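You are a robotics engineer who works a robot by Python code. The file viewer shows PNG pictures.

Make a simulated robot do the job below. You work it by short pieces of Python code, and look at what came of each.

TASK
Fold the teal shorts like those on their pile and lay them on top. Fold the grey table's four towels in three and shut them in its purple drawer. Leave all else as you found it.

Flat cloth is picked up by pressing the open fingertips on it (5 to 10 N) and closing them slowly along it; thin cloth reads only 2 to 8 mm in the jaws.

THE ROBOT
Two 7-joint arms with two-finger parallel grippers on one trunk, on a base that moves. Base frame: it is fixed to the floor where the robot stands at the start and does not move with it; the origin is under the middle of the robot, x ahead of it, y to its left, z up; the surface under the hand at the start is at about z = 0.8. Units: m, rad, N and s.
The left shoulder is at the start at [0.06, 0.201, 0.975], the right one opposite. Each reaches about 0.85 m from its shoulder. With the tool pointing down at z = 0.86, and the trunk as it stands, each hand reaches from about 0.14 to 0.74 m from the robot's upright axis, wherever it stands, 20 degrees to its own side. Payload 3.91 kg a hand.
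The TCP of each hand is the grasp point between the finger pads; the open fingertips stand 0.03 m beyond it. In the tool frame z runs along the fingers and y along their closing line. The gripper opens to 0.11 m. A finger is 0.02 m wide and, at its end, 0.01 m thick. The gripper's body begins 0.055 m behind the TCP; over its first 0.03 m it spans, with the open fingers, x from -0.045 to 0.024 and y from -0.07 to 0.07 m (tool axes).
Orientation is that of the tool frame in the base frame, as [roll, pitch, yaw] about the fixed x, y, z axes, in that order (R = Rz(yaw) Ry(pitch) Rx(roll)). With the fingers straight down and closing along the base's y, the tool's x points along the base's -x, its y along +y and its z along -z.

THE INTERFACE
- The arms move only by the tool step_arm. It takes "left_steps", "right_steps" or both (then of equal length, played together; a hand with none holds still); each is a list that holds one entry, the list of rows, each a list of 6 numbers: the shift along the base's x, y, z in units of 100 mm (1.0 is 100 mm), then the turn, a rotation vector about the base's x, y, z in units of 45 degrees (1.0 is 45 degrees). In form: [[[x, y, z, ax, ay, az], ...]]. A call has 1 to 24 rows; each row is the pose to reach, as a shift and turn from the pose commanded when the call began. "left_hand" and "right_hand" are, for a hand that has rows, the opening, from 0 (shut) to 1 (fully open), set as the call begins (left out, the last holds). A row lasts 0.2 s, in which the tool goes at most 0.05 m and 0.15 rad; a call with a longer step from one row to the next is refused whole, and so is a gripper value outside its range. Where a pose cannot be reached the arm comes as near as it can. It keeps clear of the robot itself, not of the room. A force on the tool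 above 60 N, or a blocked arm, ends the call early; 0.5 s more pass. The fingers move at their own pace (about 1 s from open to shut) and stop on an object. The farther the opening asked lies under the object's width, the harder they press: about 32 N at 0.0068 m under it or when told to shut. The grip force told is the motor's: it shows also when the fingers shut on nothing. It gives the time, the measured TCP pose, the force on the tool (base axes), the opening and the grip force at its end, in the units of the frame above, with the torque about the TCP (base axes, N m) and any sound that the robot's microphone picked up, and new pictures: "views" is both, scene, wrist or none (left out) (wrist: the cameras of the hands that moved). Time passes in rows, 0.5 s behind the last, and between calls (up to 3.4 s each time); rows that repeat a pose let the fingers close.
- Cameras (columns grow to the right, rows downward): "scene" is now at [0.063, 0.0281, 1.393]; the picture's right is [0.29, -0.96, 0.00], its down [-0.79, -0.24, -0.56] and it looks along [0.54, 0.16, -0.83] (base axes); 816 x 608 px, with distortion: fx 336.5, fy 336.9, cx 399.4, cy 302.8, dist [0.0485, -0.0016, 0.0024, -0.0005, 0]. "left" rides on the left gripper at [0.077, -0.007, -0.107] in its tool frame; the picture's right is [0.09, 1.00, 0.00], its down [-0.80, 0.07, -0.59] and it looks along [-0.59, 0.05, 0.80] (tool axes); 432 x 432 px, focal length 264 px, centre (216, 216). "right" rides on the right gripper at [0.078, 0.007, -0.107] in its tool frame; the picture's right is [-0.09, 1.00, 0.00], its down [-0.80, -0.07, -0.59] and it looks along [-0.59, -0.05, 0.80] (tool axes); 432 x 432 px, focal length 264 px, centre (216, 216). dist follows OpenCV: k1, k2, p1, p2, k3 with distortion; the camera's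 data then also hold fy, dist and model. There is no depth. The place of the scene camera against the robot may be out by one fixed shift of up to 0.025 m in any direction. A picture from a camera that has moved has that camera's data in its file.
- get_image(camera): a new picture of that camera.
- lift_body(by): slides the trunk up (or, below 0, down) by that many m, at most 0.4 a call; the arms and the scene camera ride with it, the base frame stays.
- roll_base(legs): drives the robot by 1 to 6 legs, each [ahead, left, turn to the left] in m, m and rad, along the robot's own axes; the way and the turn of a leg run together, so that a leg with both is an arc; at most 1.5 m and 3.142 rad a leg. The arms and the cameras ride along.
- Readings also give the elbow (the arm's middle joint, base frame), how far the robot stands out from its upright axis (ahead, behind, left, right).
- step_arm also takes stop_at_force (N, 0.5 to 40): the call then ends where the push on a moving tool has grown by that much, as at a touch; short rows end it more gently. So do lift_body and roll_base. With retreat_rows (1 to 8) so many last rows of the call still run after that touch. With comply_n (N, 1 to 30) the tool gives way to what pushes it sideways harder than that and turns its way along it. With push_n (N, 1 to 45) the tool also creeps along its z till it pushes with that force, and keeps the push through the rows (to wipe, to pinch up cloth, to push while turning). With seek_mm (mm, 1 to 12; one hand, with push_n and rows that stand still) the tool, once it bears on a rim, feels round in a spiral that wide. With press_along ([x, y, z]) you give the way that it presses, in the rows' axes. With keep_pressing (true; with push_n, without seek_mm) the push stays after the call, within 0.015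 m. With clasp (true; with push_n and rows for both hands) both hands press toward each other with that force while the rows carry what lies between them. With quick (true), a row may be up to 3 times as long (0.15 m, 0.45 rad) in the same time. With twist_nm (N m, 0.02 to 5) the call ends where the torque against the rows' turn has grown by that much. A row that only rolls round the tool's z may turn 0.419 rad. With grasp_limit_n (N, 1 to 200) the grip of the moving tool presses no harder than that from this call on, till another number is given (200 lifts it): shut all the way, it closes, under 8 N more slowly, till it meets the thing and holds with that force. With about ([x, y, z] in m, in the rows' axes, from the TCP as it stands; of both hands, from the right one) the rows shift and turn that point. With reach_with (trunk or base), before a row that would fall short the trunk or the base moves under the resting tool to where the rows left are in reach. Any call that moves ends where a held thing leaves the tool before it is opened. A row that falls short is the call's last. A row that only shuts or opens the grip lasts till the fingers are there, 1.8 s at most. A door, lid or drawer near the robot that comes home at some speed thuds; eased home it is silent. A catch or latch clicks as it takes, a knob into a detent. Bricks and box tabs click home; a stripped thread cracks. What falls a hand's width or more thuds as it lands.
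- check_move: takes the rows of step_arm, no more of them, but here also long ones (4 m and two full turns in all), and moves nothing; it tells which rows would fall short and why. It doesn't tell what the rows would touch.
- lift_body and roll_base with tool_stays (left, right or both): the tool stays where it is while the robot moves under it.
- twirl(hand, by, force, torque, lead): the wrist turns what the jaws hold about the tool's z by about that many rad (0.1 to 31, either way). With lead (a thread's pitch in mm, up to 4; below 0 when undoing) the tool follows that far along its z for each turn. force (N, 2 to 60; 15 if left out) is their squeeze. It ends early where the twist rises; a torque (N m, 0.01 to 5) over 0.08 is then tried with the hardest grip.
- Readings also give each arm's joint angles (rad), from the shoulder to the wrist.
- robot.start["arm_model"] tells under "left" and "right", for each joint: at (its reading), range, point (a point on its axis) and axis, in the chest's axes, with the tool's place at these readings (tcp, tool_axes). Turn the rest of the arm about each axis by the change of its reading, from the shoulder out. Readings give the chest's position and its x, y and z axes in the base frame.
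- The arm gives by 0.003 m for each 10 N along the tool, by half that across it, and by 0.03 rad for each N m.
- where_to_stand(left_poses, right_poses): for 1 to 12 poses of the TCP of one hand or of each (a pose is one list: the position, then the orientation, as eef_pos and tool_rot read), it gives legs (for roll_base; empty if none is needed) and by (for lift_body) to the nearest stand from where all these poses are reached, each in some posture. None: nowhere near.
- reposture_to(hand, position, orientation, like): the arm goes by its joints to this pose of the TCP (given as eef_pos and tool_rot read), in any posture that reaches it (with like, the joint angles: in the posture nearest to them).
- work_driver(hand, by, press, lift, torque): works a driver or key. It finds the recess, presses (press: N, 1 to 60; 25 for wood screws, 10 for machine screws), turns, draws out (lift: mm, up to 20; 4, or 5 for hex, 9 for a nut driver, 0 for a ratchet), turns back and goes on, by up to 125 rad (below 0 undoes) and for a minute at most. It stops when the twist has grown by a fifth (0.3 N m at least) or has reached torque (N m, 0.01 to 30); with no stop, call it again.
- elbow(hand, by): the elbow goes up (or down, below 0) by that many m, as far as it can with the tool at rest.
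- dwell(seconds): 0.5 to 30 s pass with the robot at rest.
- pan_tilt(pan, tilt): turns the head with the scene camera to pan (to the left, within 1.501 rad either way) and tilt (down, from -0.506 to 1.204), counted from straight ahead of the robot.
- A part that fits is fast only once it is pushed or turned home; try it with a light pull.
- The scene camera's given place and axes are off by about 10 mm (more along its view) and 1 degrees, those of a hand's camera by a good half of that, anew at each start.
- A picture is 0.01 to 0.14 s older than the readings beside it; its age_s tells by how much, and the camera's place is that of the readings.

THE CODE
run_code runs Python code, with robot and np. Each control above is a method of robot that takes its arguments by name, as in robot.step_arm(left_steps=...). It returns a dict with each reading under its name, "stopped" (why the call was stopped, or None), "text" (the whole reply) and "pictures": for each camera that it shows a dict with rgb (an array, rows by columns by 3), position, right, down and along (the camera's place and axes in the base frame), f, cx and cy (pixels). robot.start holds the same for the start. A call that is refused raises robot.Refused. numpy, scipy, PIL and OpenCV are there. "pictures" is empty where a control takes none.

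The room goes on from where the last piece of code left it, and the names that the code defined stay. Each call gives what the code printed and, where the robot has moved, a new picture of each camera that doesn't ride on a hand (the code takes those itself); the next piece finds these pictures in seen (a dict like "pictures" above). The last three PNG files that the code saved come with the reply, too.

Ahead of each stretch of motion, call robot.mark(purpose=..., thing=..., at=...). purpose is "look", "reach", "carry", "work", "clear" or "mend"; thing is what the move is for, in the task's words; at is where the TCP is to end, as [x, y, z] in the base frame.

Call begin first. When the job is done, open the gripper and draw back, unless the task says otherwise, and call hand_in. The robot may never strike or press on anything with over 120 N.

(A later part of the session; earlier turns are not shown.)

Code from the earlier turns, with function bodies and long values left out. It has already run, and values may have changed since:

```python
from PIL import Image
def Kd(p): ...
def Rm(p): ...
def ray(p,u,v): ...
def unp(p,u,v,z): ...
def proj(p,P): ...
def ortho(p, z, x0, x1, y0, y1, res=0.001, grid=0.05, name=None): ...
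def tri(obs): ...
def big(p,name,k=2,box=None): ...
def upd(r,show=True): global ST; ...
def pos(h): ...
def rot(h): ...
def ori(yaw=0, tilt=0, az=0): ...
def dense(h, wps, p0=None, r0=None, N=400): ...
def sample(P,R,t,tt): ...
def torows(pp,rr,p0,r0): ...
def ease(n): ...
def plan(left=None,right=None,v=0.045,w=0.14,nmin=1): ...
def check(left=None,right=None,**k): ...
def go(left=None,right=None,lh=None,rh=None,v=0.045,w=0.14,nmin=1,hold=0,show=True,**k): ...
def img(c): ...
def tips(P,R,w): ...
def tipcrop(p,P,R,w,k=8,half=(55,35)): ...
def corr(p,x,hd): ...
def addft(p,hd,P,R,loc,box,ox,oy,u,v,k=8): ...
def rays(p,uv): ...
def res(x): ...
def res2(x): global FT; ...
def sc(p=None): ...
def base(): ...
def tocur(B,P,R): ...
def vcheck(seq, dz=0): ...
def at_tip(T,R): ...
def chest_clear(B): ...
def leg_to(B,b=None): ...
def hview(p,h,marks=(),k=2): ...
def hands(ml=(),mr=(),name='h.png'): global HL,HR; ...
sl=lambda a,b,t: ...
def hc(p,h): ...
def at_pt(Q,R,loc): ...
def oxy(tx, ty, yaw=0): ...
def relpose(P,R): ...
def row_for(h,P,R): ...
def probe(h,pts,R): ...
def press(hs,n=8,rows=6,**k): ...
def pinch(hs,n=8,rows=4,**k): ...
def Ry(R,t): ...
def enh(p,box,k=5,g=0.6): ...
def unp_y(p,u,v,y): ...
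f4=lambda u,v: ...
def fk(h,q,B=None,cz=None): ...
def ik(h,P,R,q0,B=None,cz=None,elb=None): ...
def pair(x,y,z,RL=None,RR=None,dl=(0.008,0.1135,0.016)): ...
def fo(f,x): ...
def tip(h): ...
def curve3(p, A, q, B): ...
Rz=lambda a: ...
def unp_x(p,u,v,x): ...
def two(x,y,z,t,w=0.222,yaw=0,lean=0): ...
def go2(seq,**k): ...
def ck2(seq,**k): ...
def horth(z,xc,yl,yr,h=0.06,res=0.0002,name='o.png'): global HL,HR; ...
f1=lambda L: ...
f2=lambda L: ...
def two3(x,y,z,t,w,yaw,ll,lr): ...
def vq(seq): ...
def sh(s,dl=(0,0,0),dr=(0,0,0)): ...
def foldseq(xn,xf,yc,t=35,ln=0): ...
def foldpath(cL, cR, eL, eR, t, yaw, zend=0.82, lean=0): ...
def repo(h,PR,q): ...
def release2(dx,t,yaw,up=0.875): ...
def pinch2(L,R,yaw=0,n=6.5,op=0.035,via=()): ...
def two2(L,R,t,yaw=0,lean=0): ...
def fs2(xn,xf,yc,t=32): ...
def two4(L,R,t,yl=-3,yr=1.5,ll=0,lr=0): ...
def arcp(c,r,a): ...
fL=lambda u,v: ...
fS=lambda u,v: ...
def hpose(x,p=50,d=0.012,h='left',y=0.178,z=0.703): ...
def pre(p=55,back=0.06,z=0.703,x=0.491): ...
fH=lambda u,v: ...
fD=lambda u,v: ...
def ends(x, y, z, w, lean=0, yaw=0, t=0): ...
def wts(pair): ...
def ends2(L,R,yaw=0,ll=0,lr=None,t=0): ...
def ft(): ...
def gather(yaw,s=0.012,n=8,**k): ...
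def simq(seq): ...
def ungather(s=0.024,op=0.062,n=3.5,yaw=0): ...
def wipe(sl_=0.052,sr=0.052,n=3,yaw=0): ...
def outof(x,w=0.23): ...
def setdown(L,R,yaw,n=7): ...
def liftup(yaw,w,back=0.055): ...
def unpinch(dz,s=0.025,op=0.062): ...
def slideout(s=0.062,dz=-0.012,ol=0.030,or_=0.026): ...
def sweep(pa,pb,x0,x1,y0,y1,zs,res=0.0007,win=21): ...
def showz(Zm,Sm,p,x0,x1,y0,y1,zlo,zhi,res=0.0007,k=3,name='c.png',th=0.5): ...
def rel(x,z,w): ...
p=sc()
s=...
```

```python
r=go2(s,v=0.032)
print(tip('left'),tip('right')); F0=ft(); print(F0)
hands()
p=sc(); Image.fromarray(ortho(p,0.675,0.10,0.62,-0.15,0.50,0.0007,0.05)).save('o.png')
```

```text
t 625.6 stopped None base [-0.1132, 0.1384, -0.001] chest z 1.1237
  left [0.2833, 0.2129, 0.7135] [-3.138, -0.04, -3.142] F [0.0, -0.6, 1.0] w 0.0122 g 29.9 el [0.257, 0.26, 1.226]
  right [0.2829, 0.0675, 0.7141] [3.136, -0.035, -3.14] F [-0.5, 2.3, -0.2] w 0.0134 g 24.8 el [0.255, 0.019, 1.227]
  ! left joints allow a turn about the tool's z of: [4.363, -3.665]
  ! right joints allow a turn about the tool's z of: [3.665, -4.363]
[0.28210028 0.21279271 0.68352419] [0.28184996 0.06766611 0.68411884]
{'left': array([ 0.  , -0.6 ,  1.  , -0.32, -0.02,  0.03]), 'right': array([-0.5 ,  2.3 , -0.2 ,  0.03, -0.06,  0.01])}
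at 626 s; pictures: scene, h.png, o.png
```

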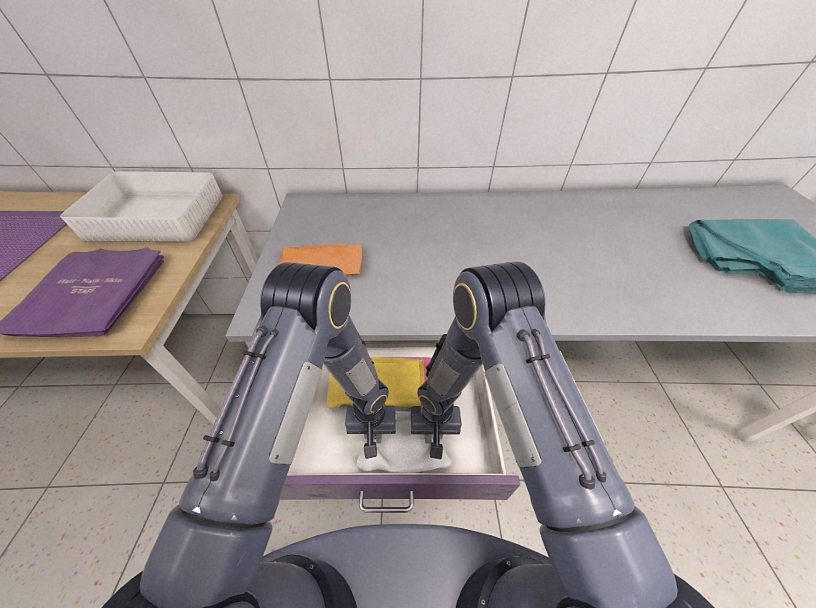

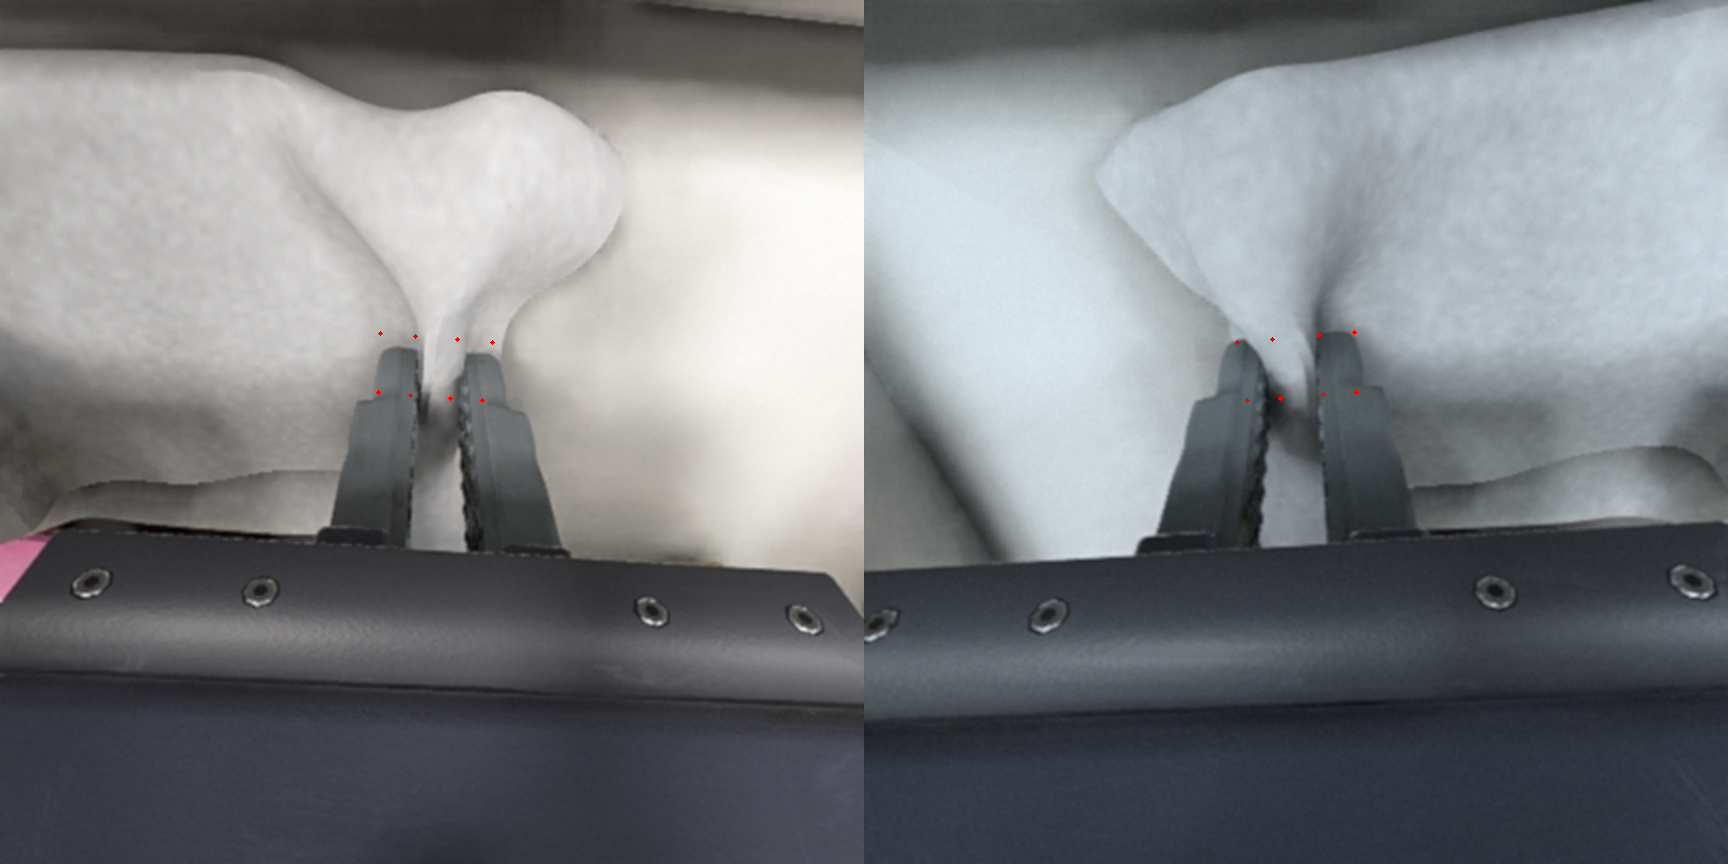

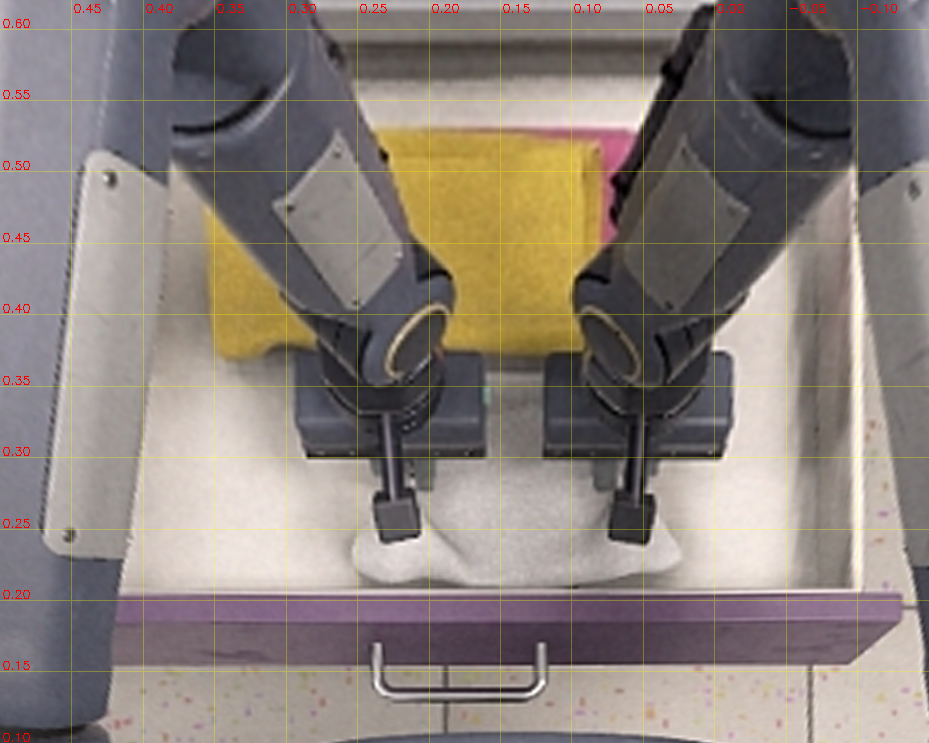

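```python
press(['left','right'],5,5); F1=ft()
for h in F0: d=F1[h]-F0[h]; print(h,np.round(d,2),tip(h))
hands()
```

```text
t 627.2 stopped None base [-0.1132, 0.1384, -0.001] chest z 1.1237
  left [0.2832, 0.2128, 0.7106] [-3.138, -0.04, -3.142] F [-0.3, -1.1, 1.2] w 0.0122 g 29.1 el [0.257, 0.259, 1.224]
  right [0.2833, 0.0672, 0.7076] [3.14, -0.037, -3.14] F [-0.2, 2.5, 0.3] w 0.0134 g 24.2 el [0.256, 0.021, 1.221]
  ! left joints allow a turn about the tool's z of: [4.363, -3.665]
  ! right joints allow a turn about the tool's z of: [3.665, -4.363]
left [-0.3  -0.5   0.2   0.04 -0.03  0.  ] [0.28200028 0.21269271 0.68062419]
right [ 0.3   0.2   0.5  -0.05  0.04  0.  ] [0.28219018 0.06724601 0.67762057]
at 627 s; pictures: scene, h.png
```

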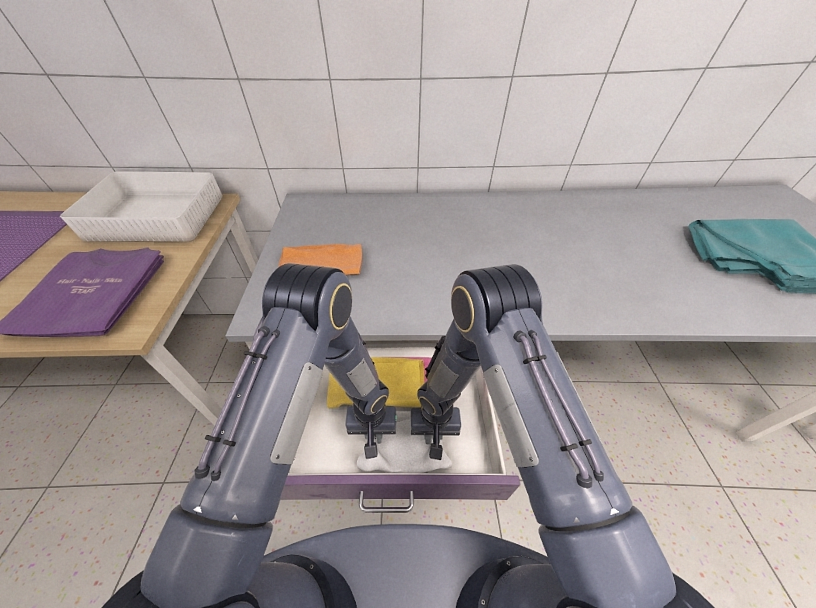

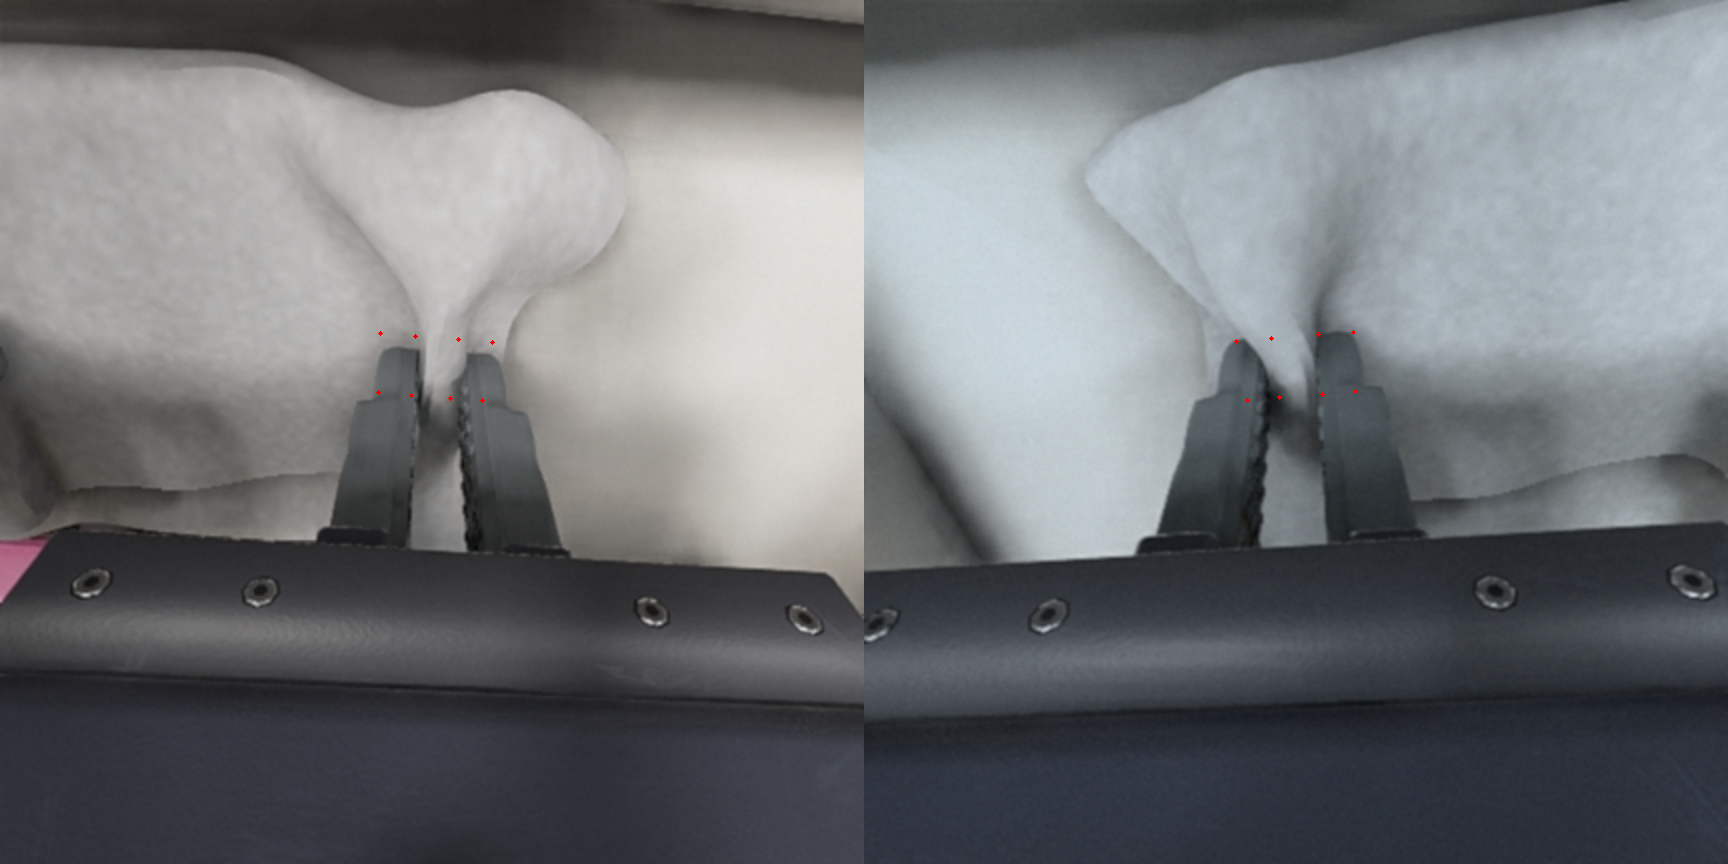

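```python
r=go2([ends(0.282,0.14,0.6705,0.146,0,0,-2)],v=0.006,nmin=2); F1=ft()
for h in F0: d=F1[h]-F0[h]; print(h,np.round(d,2),tip(h))
hands()
```

```text
t 628.1 stopped None base [-0.1132, 0.1384, -0.001] chest z 1.1237
  left [0.2829, 0.213, 0.7011] [3.14, -0.031, 3.142] F [0.0, -1.7, 2.4] w 0.0122 g 29.2 el [0.258, 0.253, 1.215]
  right [0.283, 0.0673, 0.7009] [-3.142, -0.035, -3.14] F [-0.6, 3.0, 2.6] w 0.0134 g 24.5 el [0.257, 0.024, 1.214]
  ! left joints allow a turn about the tool's z of: [4.363, -3.665]
  ! right joints allow a turn about the tool's z of: [3.665, -4.363]
left [ 0.   -1.1   1.4   0.12  0.01 -0.01] [0.28197013 0.2130474  0.67111445]
right [-0.1   0.7   2.8   0.02  0.    0.  ] [0.2819502  0.06731055 0.67091838]
at 628 s; pictures: scene, h.png
```

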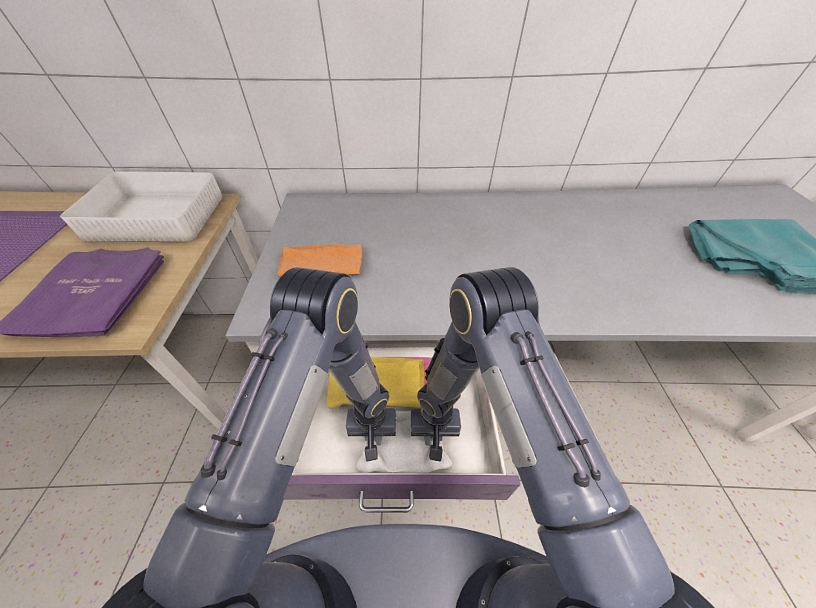

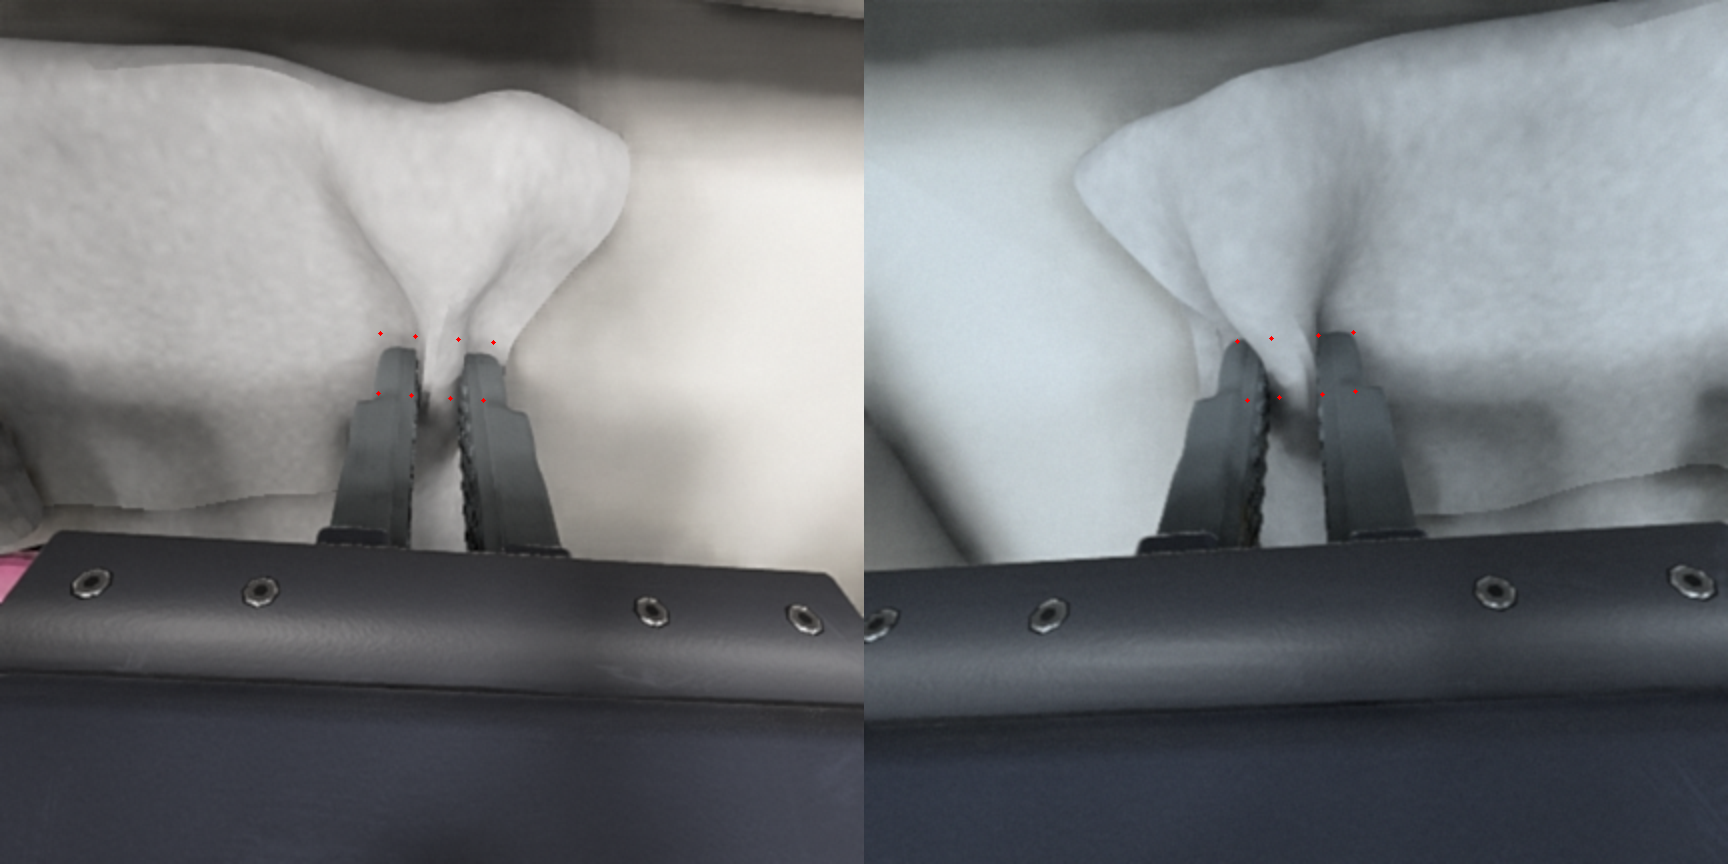

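```python
r=unpinch(-0.001,0.023,0.062); F1=ft()
for h in F0: d=F1[h]-F0[h]; print(h,np.round(d,2),tip(h))
hands()
p=sc(); Image.fromarray(ortho(p,0.675,0.10,0.62,-0.15,0.50,0.0007,0.05)).save('o.png')
```

```text
t 629.9 stopped None base [-0.1132, 0.1384, -0.001] chest z 1.1237
  left [0.2826, 0.2359, 0.6997] [3.135, -0.031, -3.138] F [-0.2, 0.1, 2.8] w 0.0614 g 0.2 el [0.262, 0.266, 1.215]
  right [0.2826, 0.0436, 0.7002] [3.138, -0.035, -3.14] F [0.0, 2.0, 2.1] w 0.0621 g 0.0 el [0.262, 0.006, 1.215]
  ! left joints allow a turn about the tool's z of: [4.363, -3.84]
  ! right joints allow a turn about the tool's z of: [3.84, -4.363]
left [-0.2   0.7   1.8   0.2  -0.05 -0.02] [0.28166946 0.23609444 0.66971507]
right [ 0.5  -0.3   2.3  -0.05  0.03  0.  ] [0.28155005 0.04370611 0.67021857]
at 630 s; pictures: scene, h.png, o.png
```

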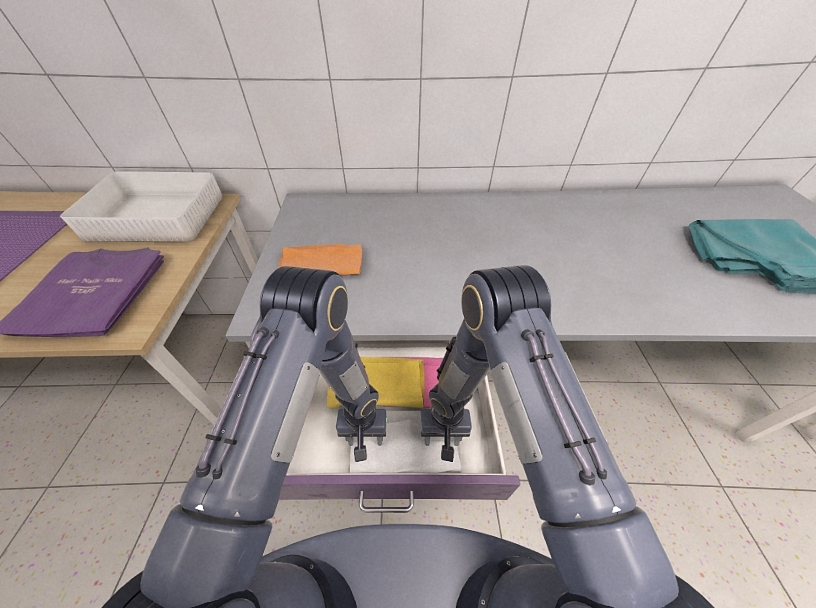

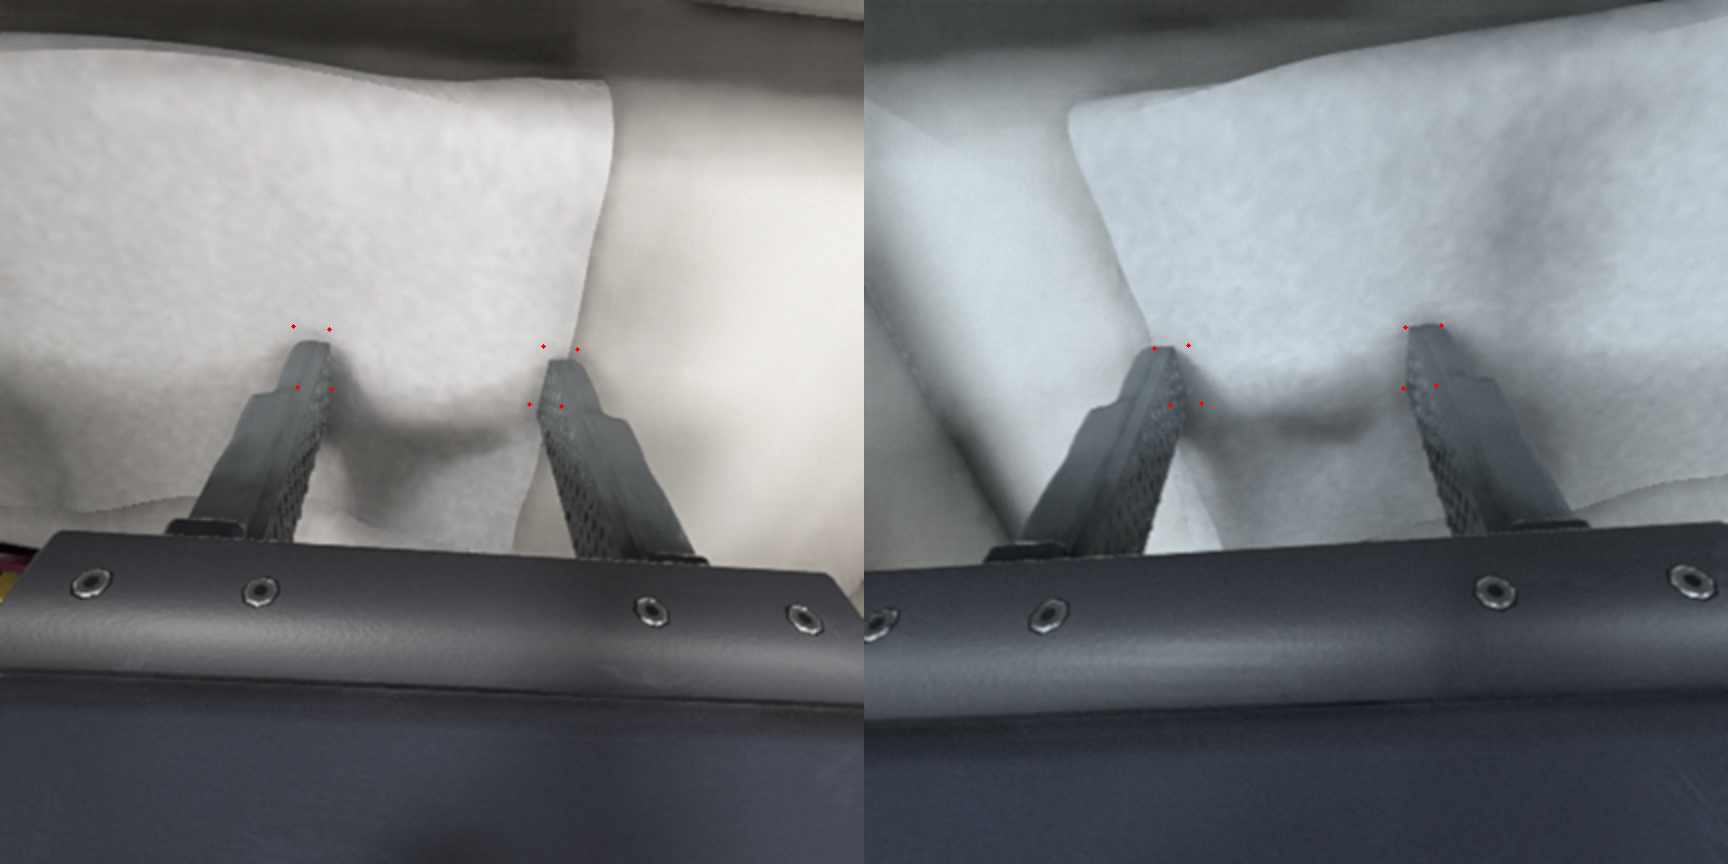

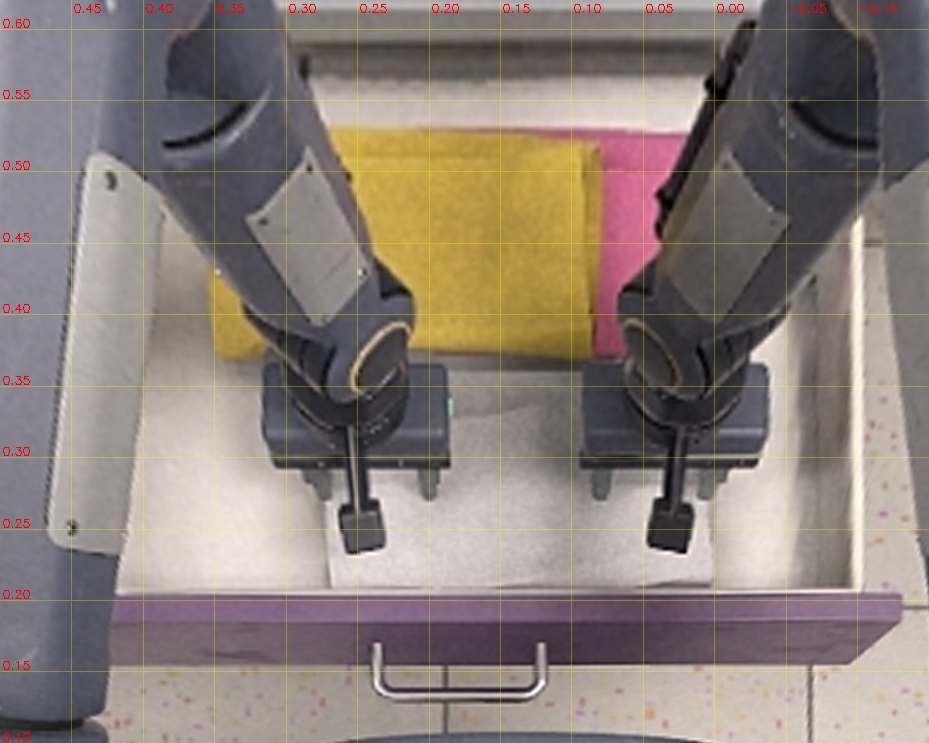

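```python
s=outof(0.282,0.19)
robot.mark(purpose='clear',thing='white towel',at=[float(x) for x in s[-1][0][0]])
if ck2(s,v=0.04): r=go2(s,v=0.04)
p=sc(); Image.fromarray(ortho(p,0.675,0.10,0.62,-0.15,0.50,0.0007,0.05)).save('o.png')
Image.fromarray(ortho(p,0.808,0.65,1.0,0.18,0.65,0.0005,0.05)).save('o2.png')
```

```text
n 12 every row is in reach
t 632.9 stopped None base [-0.1132, 0.1384, -0.001] chest z 1.1242
  left [0.4871, 0.2337, 0.915] [-3.14, -0.003, 3.136] F [-0.1, 0.6, 0.4] w 0.0614 g 0.0 el [0.241, 0.34, 1.286]
  right [0.4867, 0.0434, 0.9143] [-3.14, -0.003, -3.14] F [-0.4, 0.4, -0.3] w 0.0621 g 0.1 el [0.241, -0.061, 1.286]
  ! left joints allow a turn about the tool's z of: [3.665, -3.142]
  ! right joints allow a turn about the tool's z of: [3.142, -3.665]
at 633 s; pictures: scene, o.png, o2.png
```

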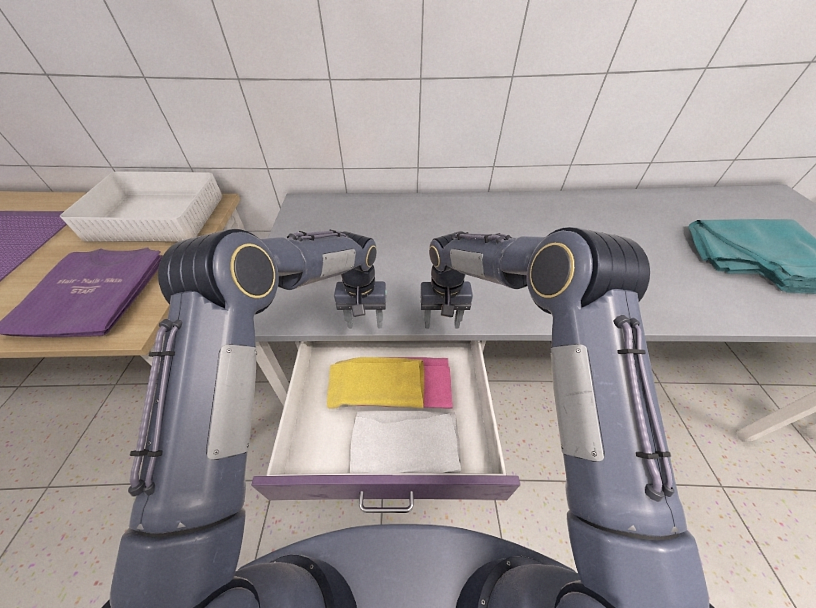

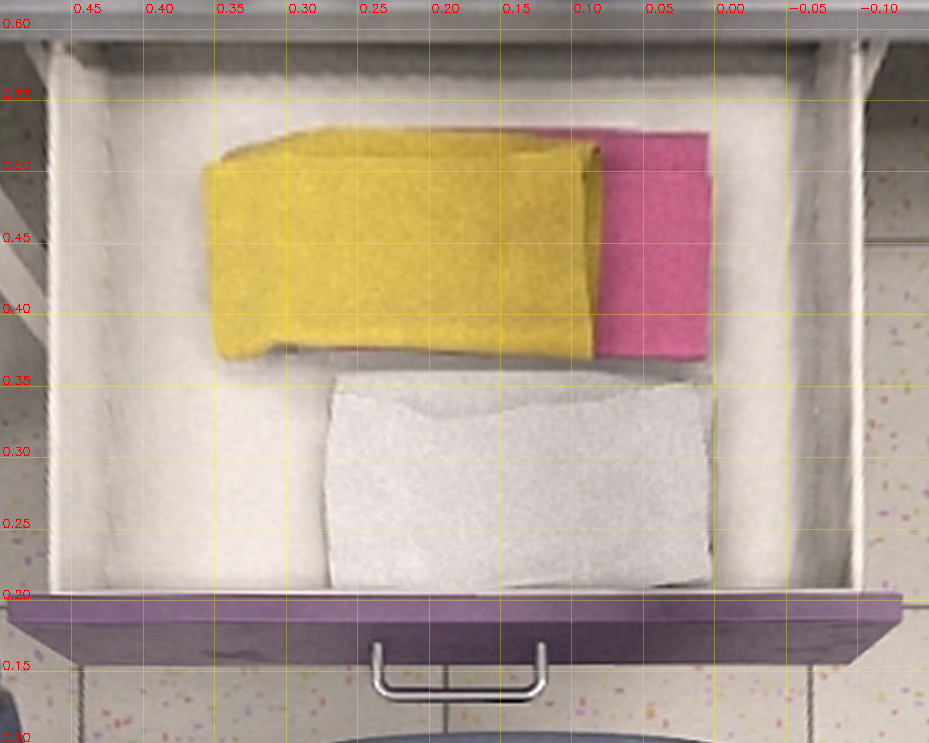

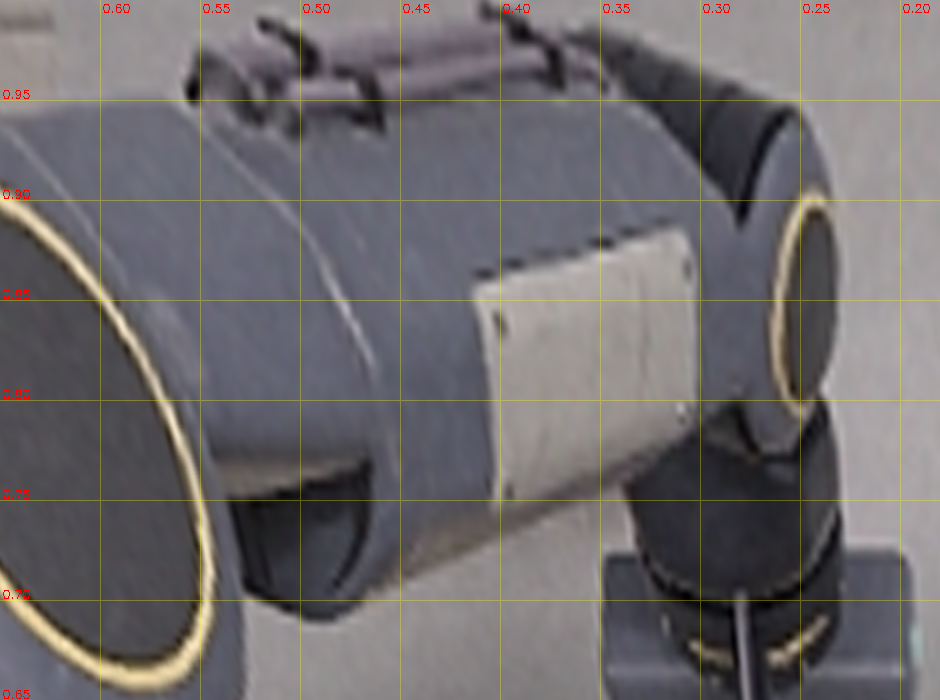

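```python
robot.mark(purpose='reach',thing='orange towel',at=[0.815,0.50,0.84])
r=upd(robot.roll_base(legs=[leg_to((0.178,0.42,0.0))]))
print(r['text'][:1500])
print(tip('left'),tip('right'),base())
p=sc(); Image.fromarray(ortho(p,0.808,0.65,1.0,0.18,0.65,0.0005,0.05)).save('o2.png')
horth(0.810,[0.812,0.828],0.51,0.32,h=0.09,res=0.00022)
hands()
```

```text
t 635.7 stopped None base [0.1805, 0.4147, -0.007] chest z 1.1241
  left [0.7835, 0.5066, 0.9147] [-3.14, -0.002, 3.131] F [-0.2, 0.6, 1.4] w 0.0614 g 0.1 el [0.538, 0.614, 1.286]
  right [0.7825, 0.3161, 0.9137] [-3.138, 0.004, 3.138] F [-0.2, 0.6, -0.2] w 0.0621 g 0.0 el [0.535, 0.213, 1.287]
time_s: 635.7
left_eef_pos: [0.7835, 0.5066, 0.9147]
left_tool_rot: [-3.14, -0.002, 3.131]
left_contact_force: [-0.2, 0.6, 1.4]
left_ft_torque: [-0.08, -0.04, 0.0]
left_gripper_width: 0.0614
left_gripper_force: 0.1
left_joint angles: [-0.176, 1.103, 0.002, 1.126, -0.408, 1.016, 0.407]
left_elbow: [0.538, 0.614, 1.286]
right_eef_pos: [0.7825, 0.3161, 0.9137]
right_tool_rot: [-3.138, 0.004, 3.138]
right_contact_force: [-0.2, 0.6, -0.2]
right_ft_torque: [-0.07, -0.02, 0.01]
right_gripper_width: 0.0621
right_gripper_force: 0.0
right_joint angles: [-0.197, 1.108, -0.024, 1.126, -0.391, 1.005, 0.412]
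right_elbow: [0.535, 0.213, 1.287]
trunk travel left (down, up): [-0.568, 0.022]
robot x, y, heading: [0.1805, 0.4147, -0.007]
stands out: [0.66, 0.29, 0.29, 0.29]
chest position: [0.1834, 0.4121, 1.1241]
chest axes: [[1.0, -0.005, -0.0032], [0.005, 1.0, -0.0001], [0.0032, 0.0001, 1.0]]
head pan, tilt: [0.0, 0.852]
[0.7834395  0.50655286 0.8847001 ] [0.78261961 0.31599179 0.88370043] [ 0.1805  0.4147 -0.007 ]
at 636 s; pictures: scene, o2.png, o.png, h.png
```

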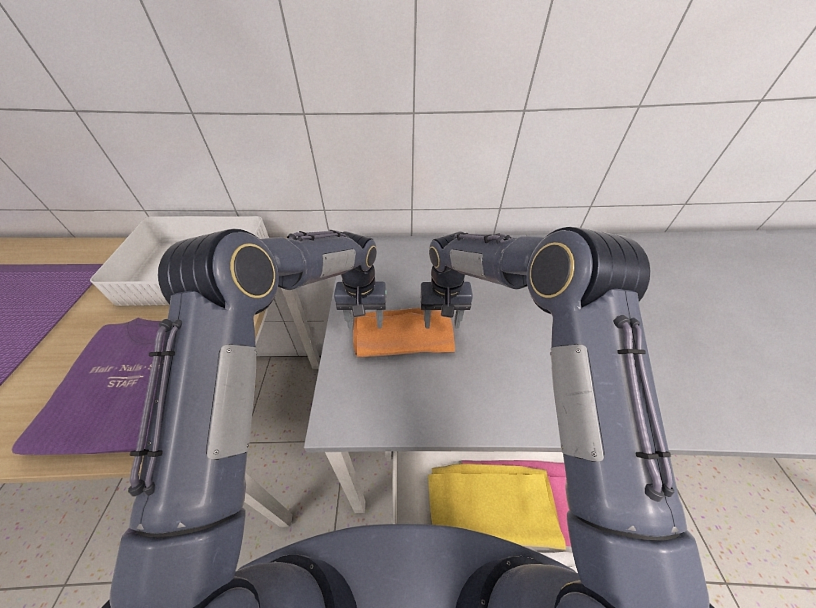

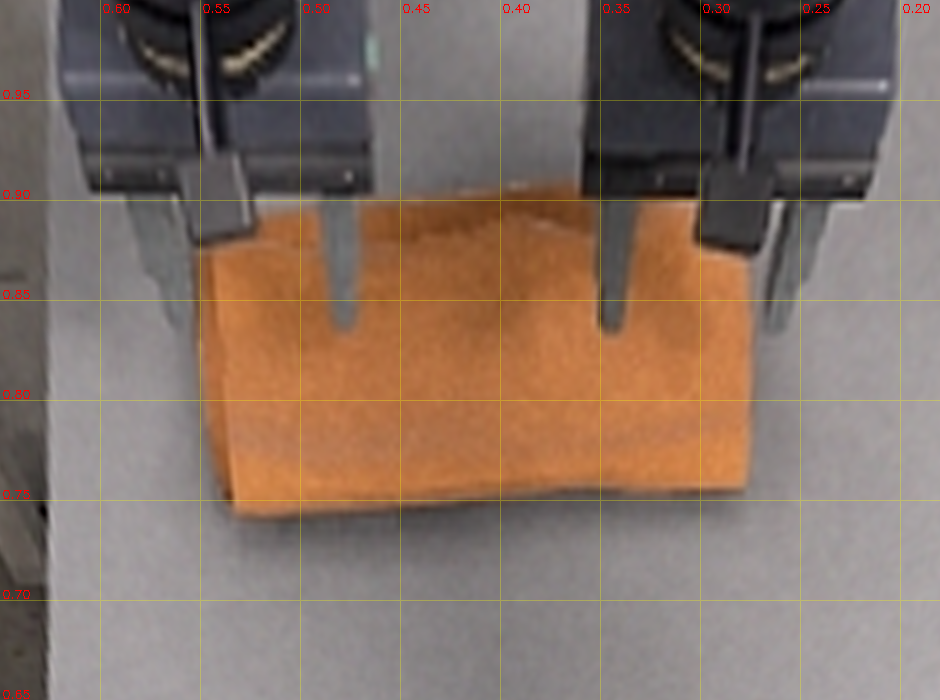

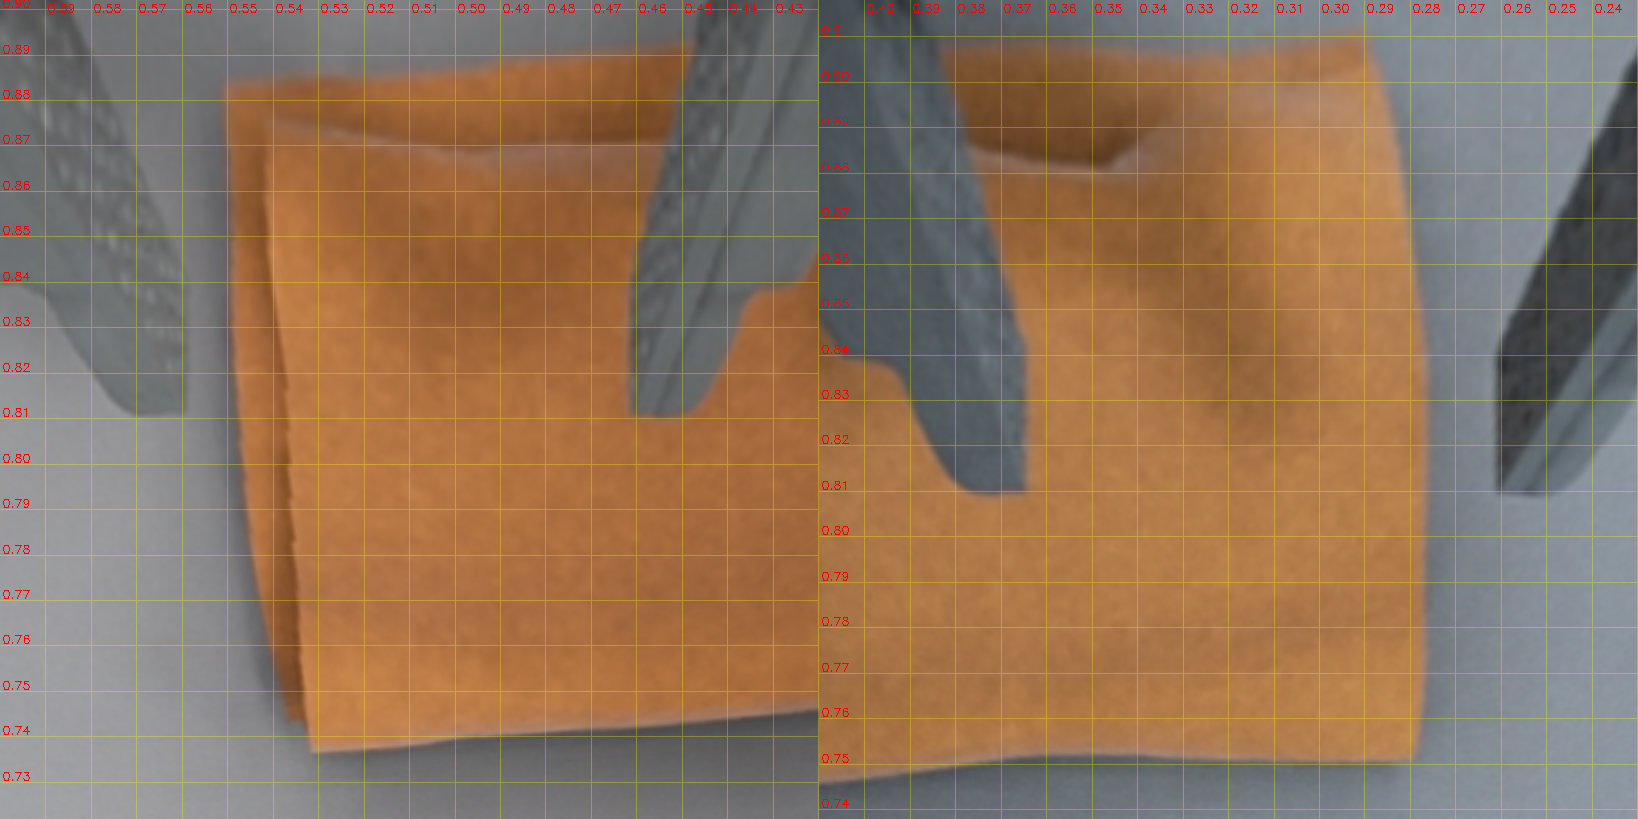

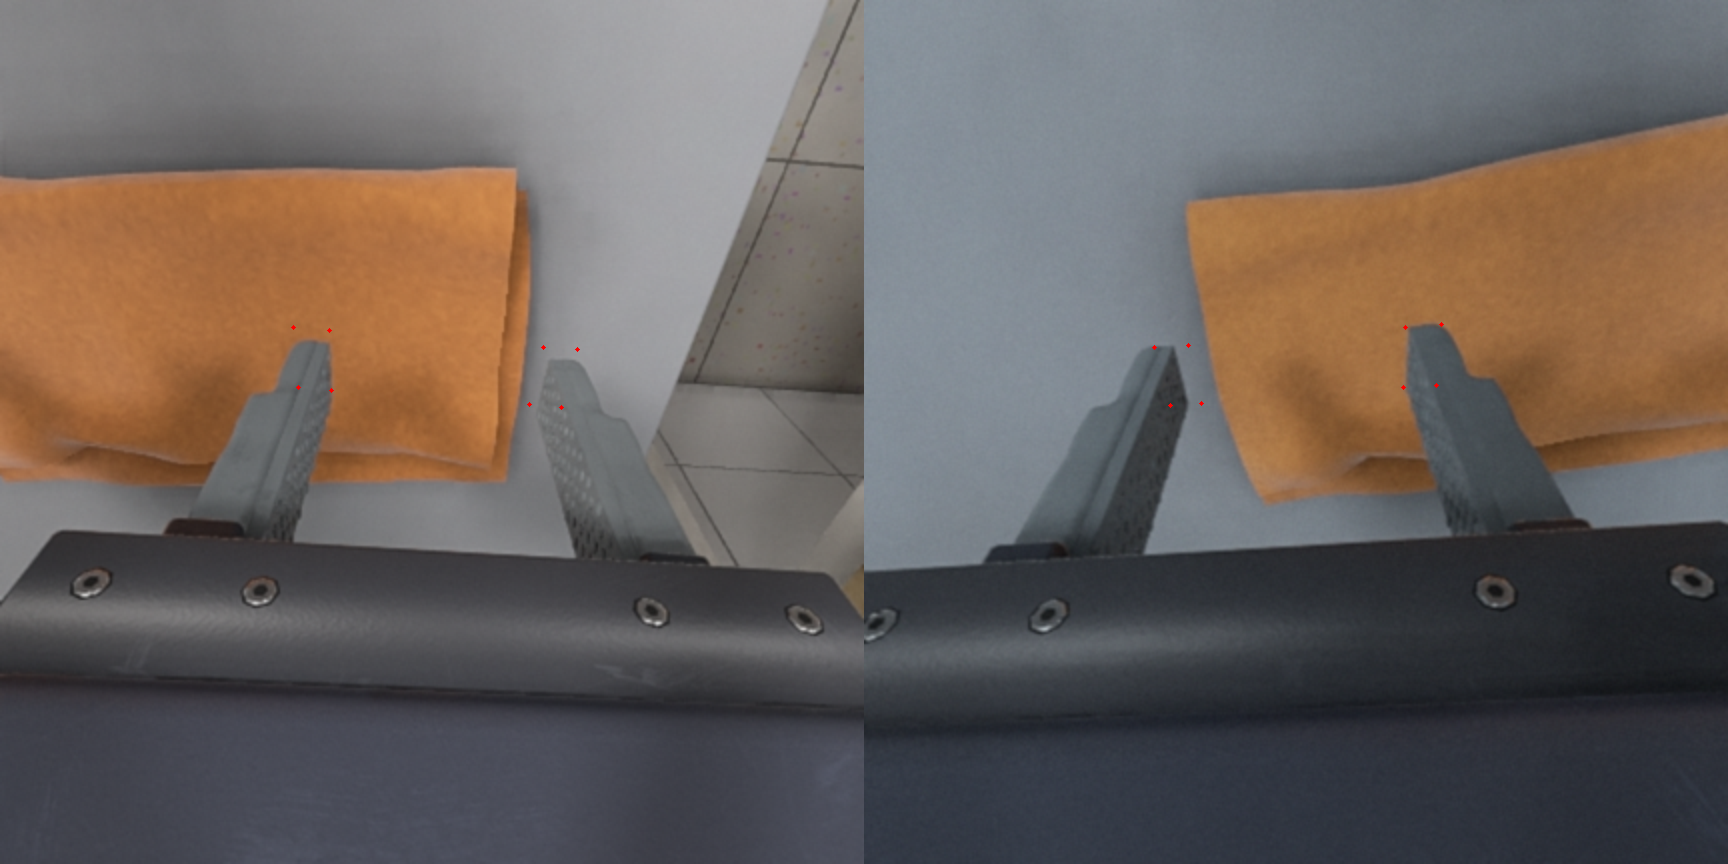

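```python
Lp=np.array([0.8135,0.4965]); Rp=np.array([0.8225,0.3275]); d=Rz(3).apply([0,0.002,0])
s=[ends2(np.r_[Lp,0.848]+d,np.r_[Rp,0.848]-d,3),ends2(np.r_[Lp,0.8135],np.r_[Rp,0.8135],3)]
if ck2(s,v=0.028):
    go2(s,v=0.028); F0=ft()
    press(['left','right'],7.5,4); F1=ft()
    for h in F0: d=F1[h]-F0[h]; print(h,np.round(d,2),'offset y',round(d[3]/d[2],4),tip(h))
hands()
```

```text
n 5 every row is in reach
t 637.2 stopped None base [0.1804, 0.4146, -0.007] chest z 1.1242
  left [0.8132, 0.4964, 0.844] [-3.14, 0.002, -3.093] F [-0.3, 0.5, 1.8] w 0.0614 g 0.1 el [0.565, 0.594, 1.219]
  right [0.8226, 0.3271, 0.8443] [-3.138, -0.002, -3.089] F [0.0, 0.2, 0.8] w 0.0621 g 0.2 el [0.566, 0.233, 1.206]
  ! left joints allow a turn about the tool's z of: [3.665, -2.967]
  ! right joints allow a turn about the tool's z of: [2.967, -3.491]
t 638.2 stopped None base [0.1804, 0.4146, -0.007] chest z 1.1243
  left [0.8134, 0.4963, 0.8412] [-3.138, 0.003, -3.093] F [-0.6, 0.8, 4.8] w 0.0614 g 0.0 el [0.566, 0.5929, 1.216]
  right [0.8227, 0.3272, 0.8406] [-3.138, -0.002, -3.089] F [-0.9, 0.1, 5.8] w 0.0621 g 0.1 el [0.567, 0.234, 1.203]
  ! left joints allow a turn about the tool's z of: [3.665, -2.967]
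  ! right joints allow a turn about the tool's z of: [2.967, -3.491]
left [-0.3   0.3   3.   -0.01  0.13 -0.01] offset y -0.0033 [0.81349513 0.49619672 0.81120033]
right [-0.9  -0.1   5.   -0.04  0.05  0.  ] offset y -0.008 [0.82264575 0.32708922 0.81060025]
at 638 s; pictures: scene, h.png
```

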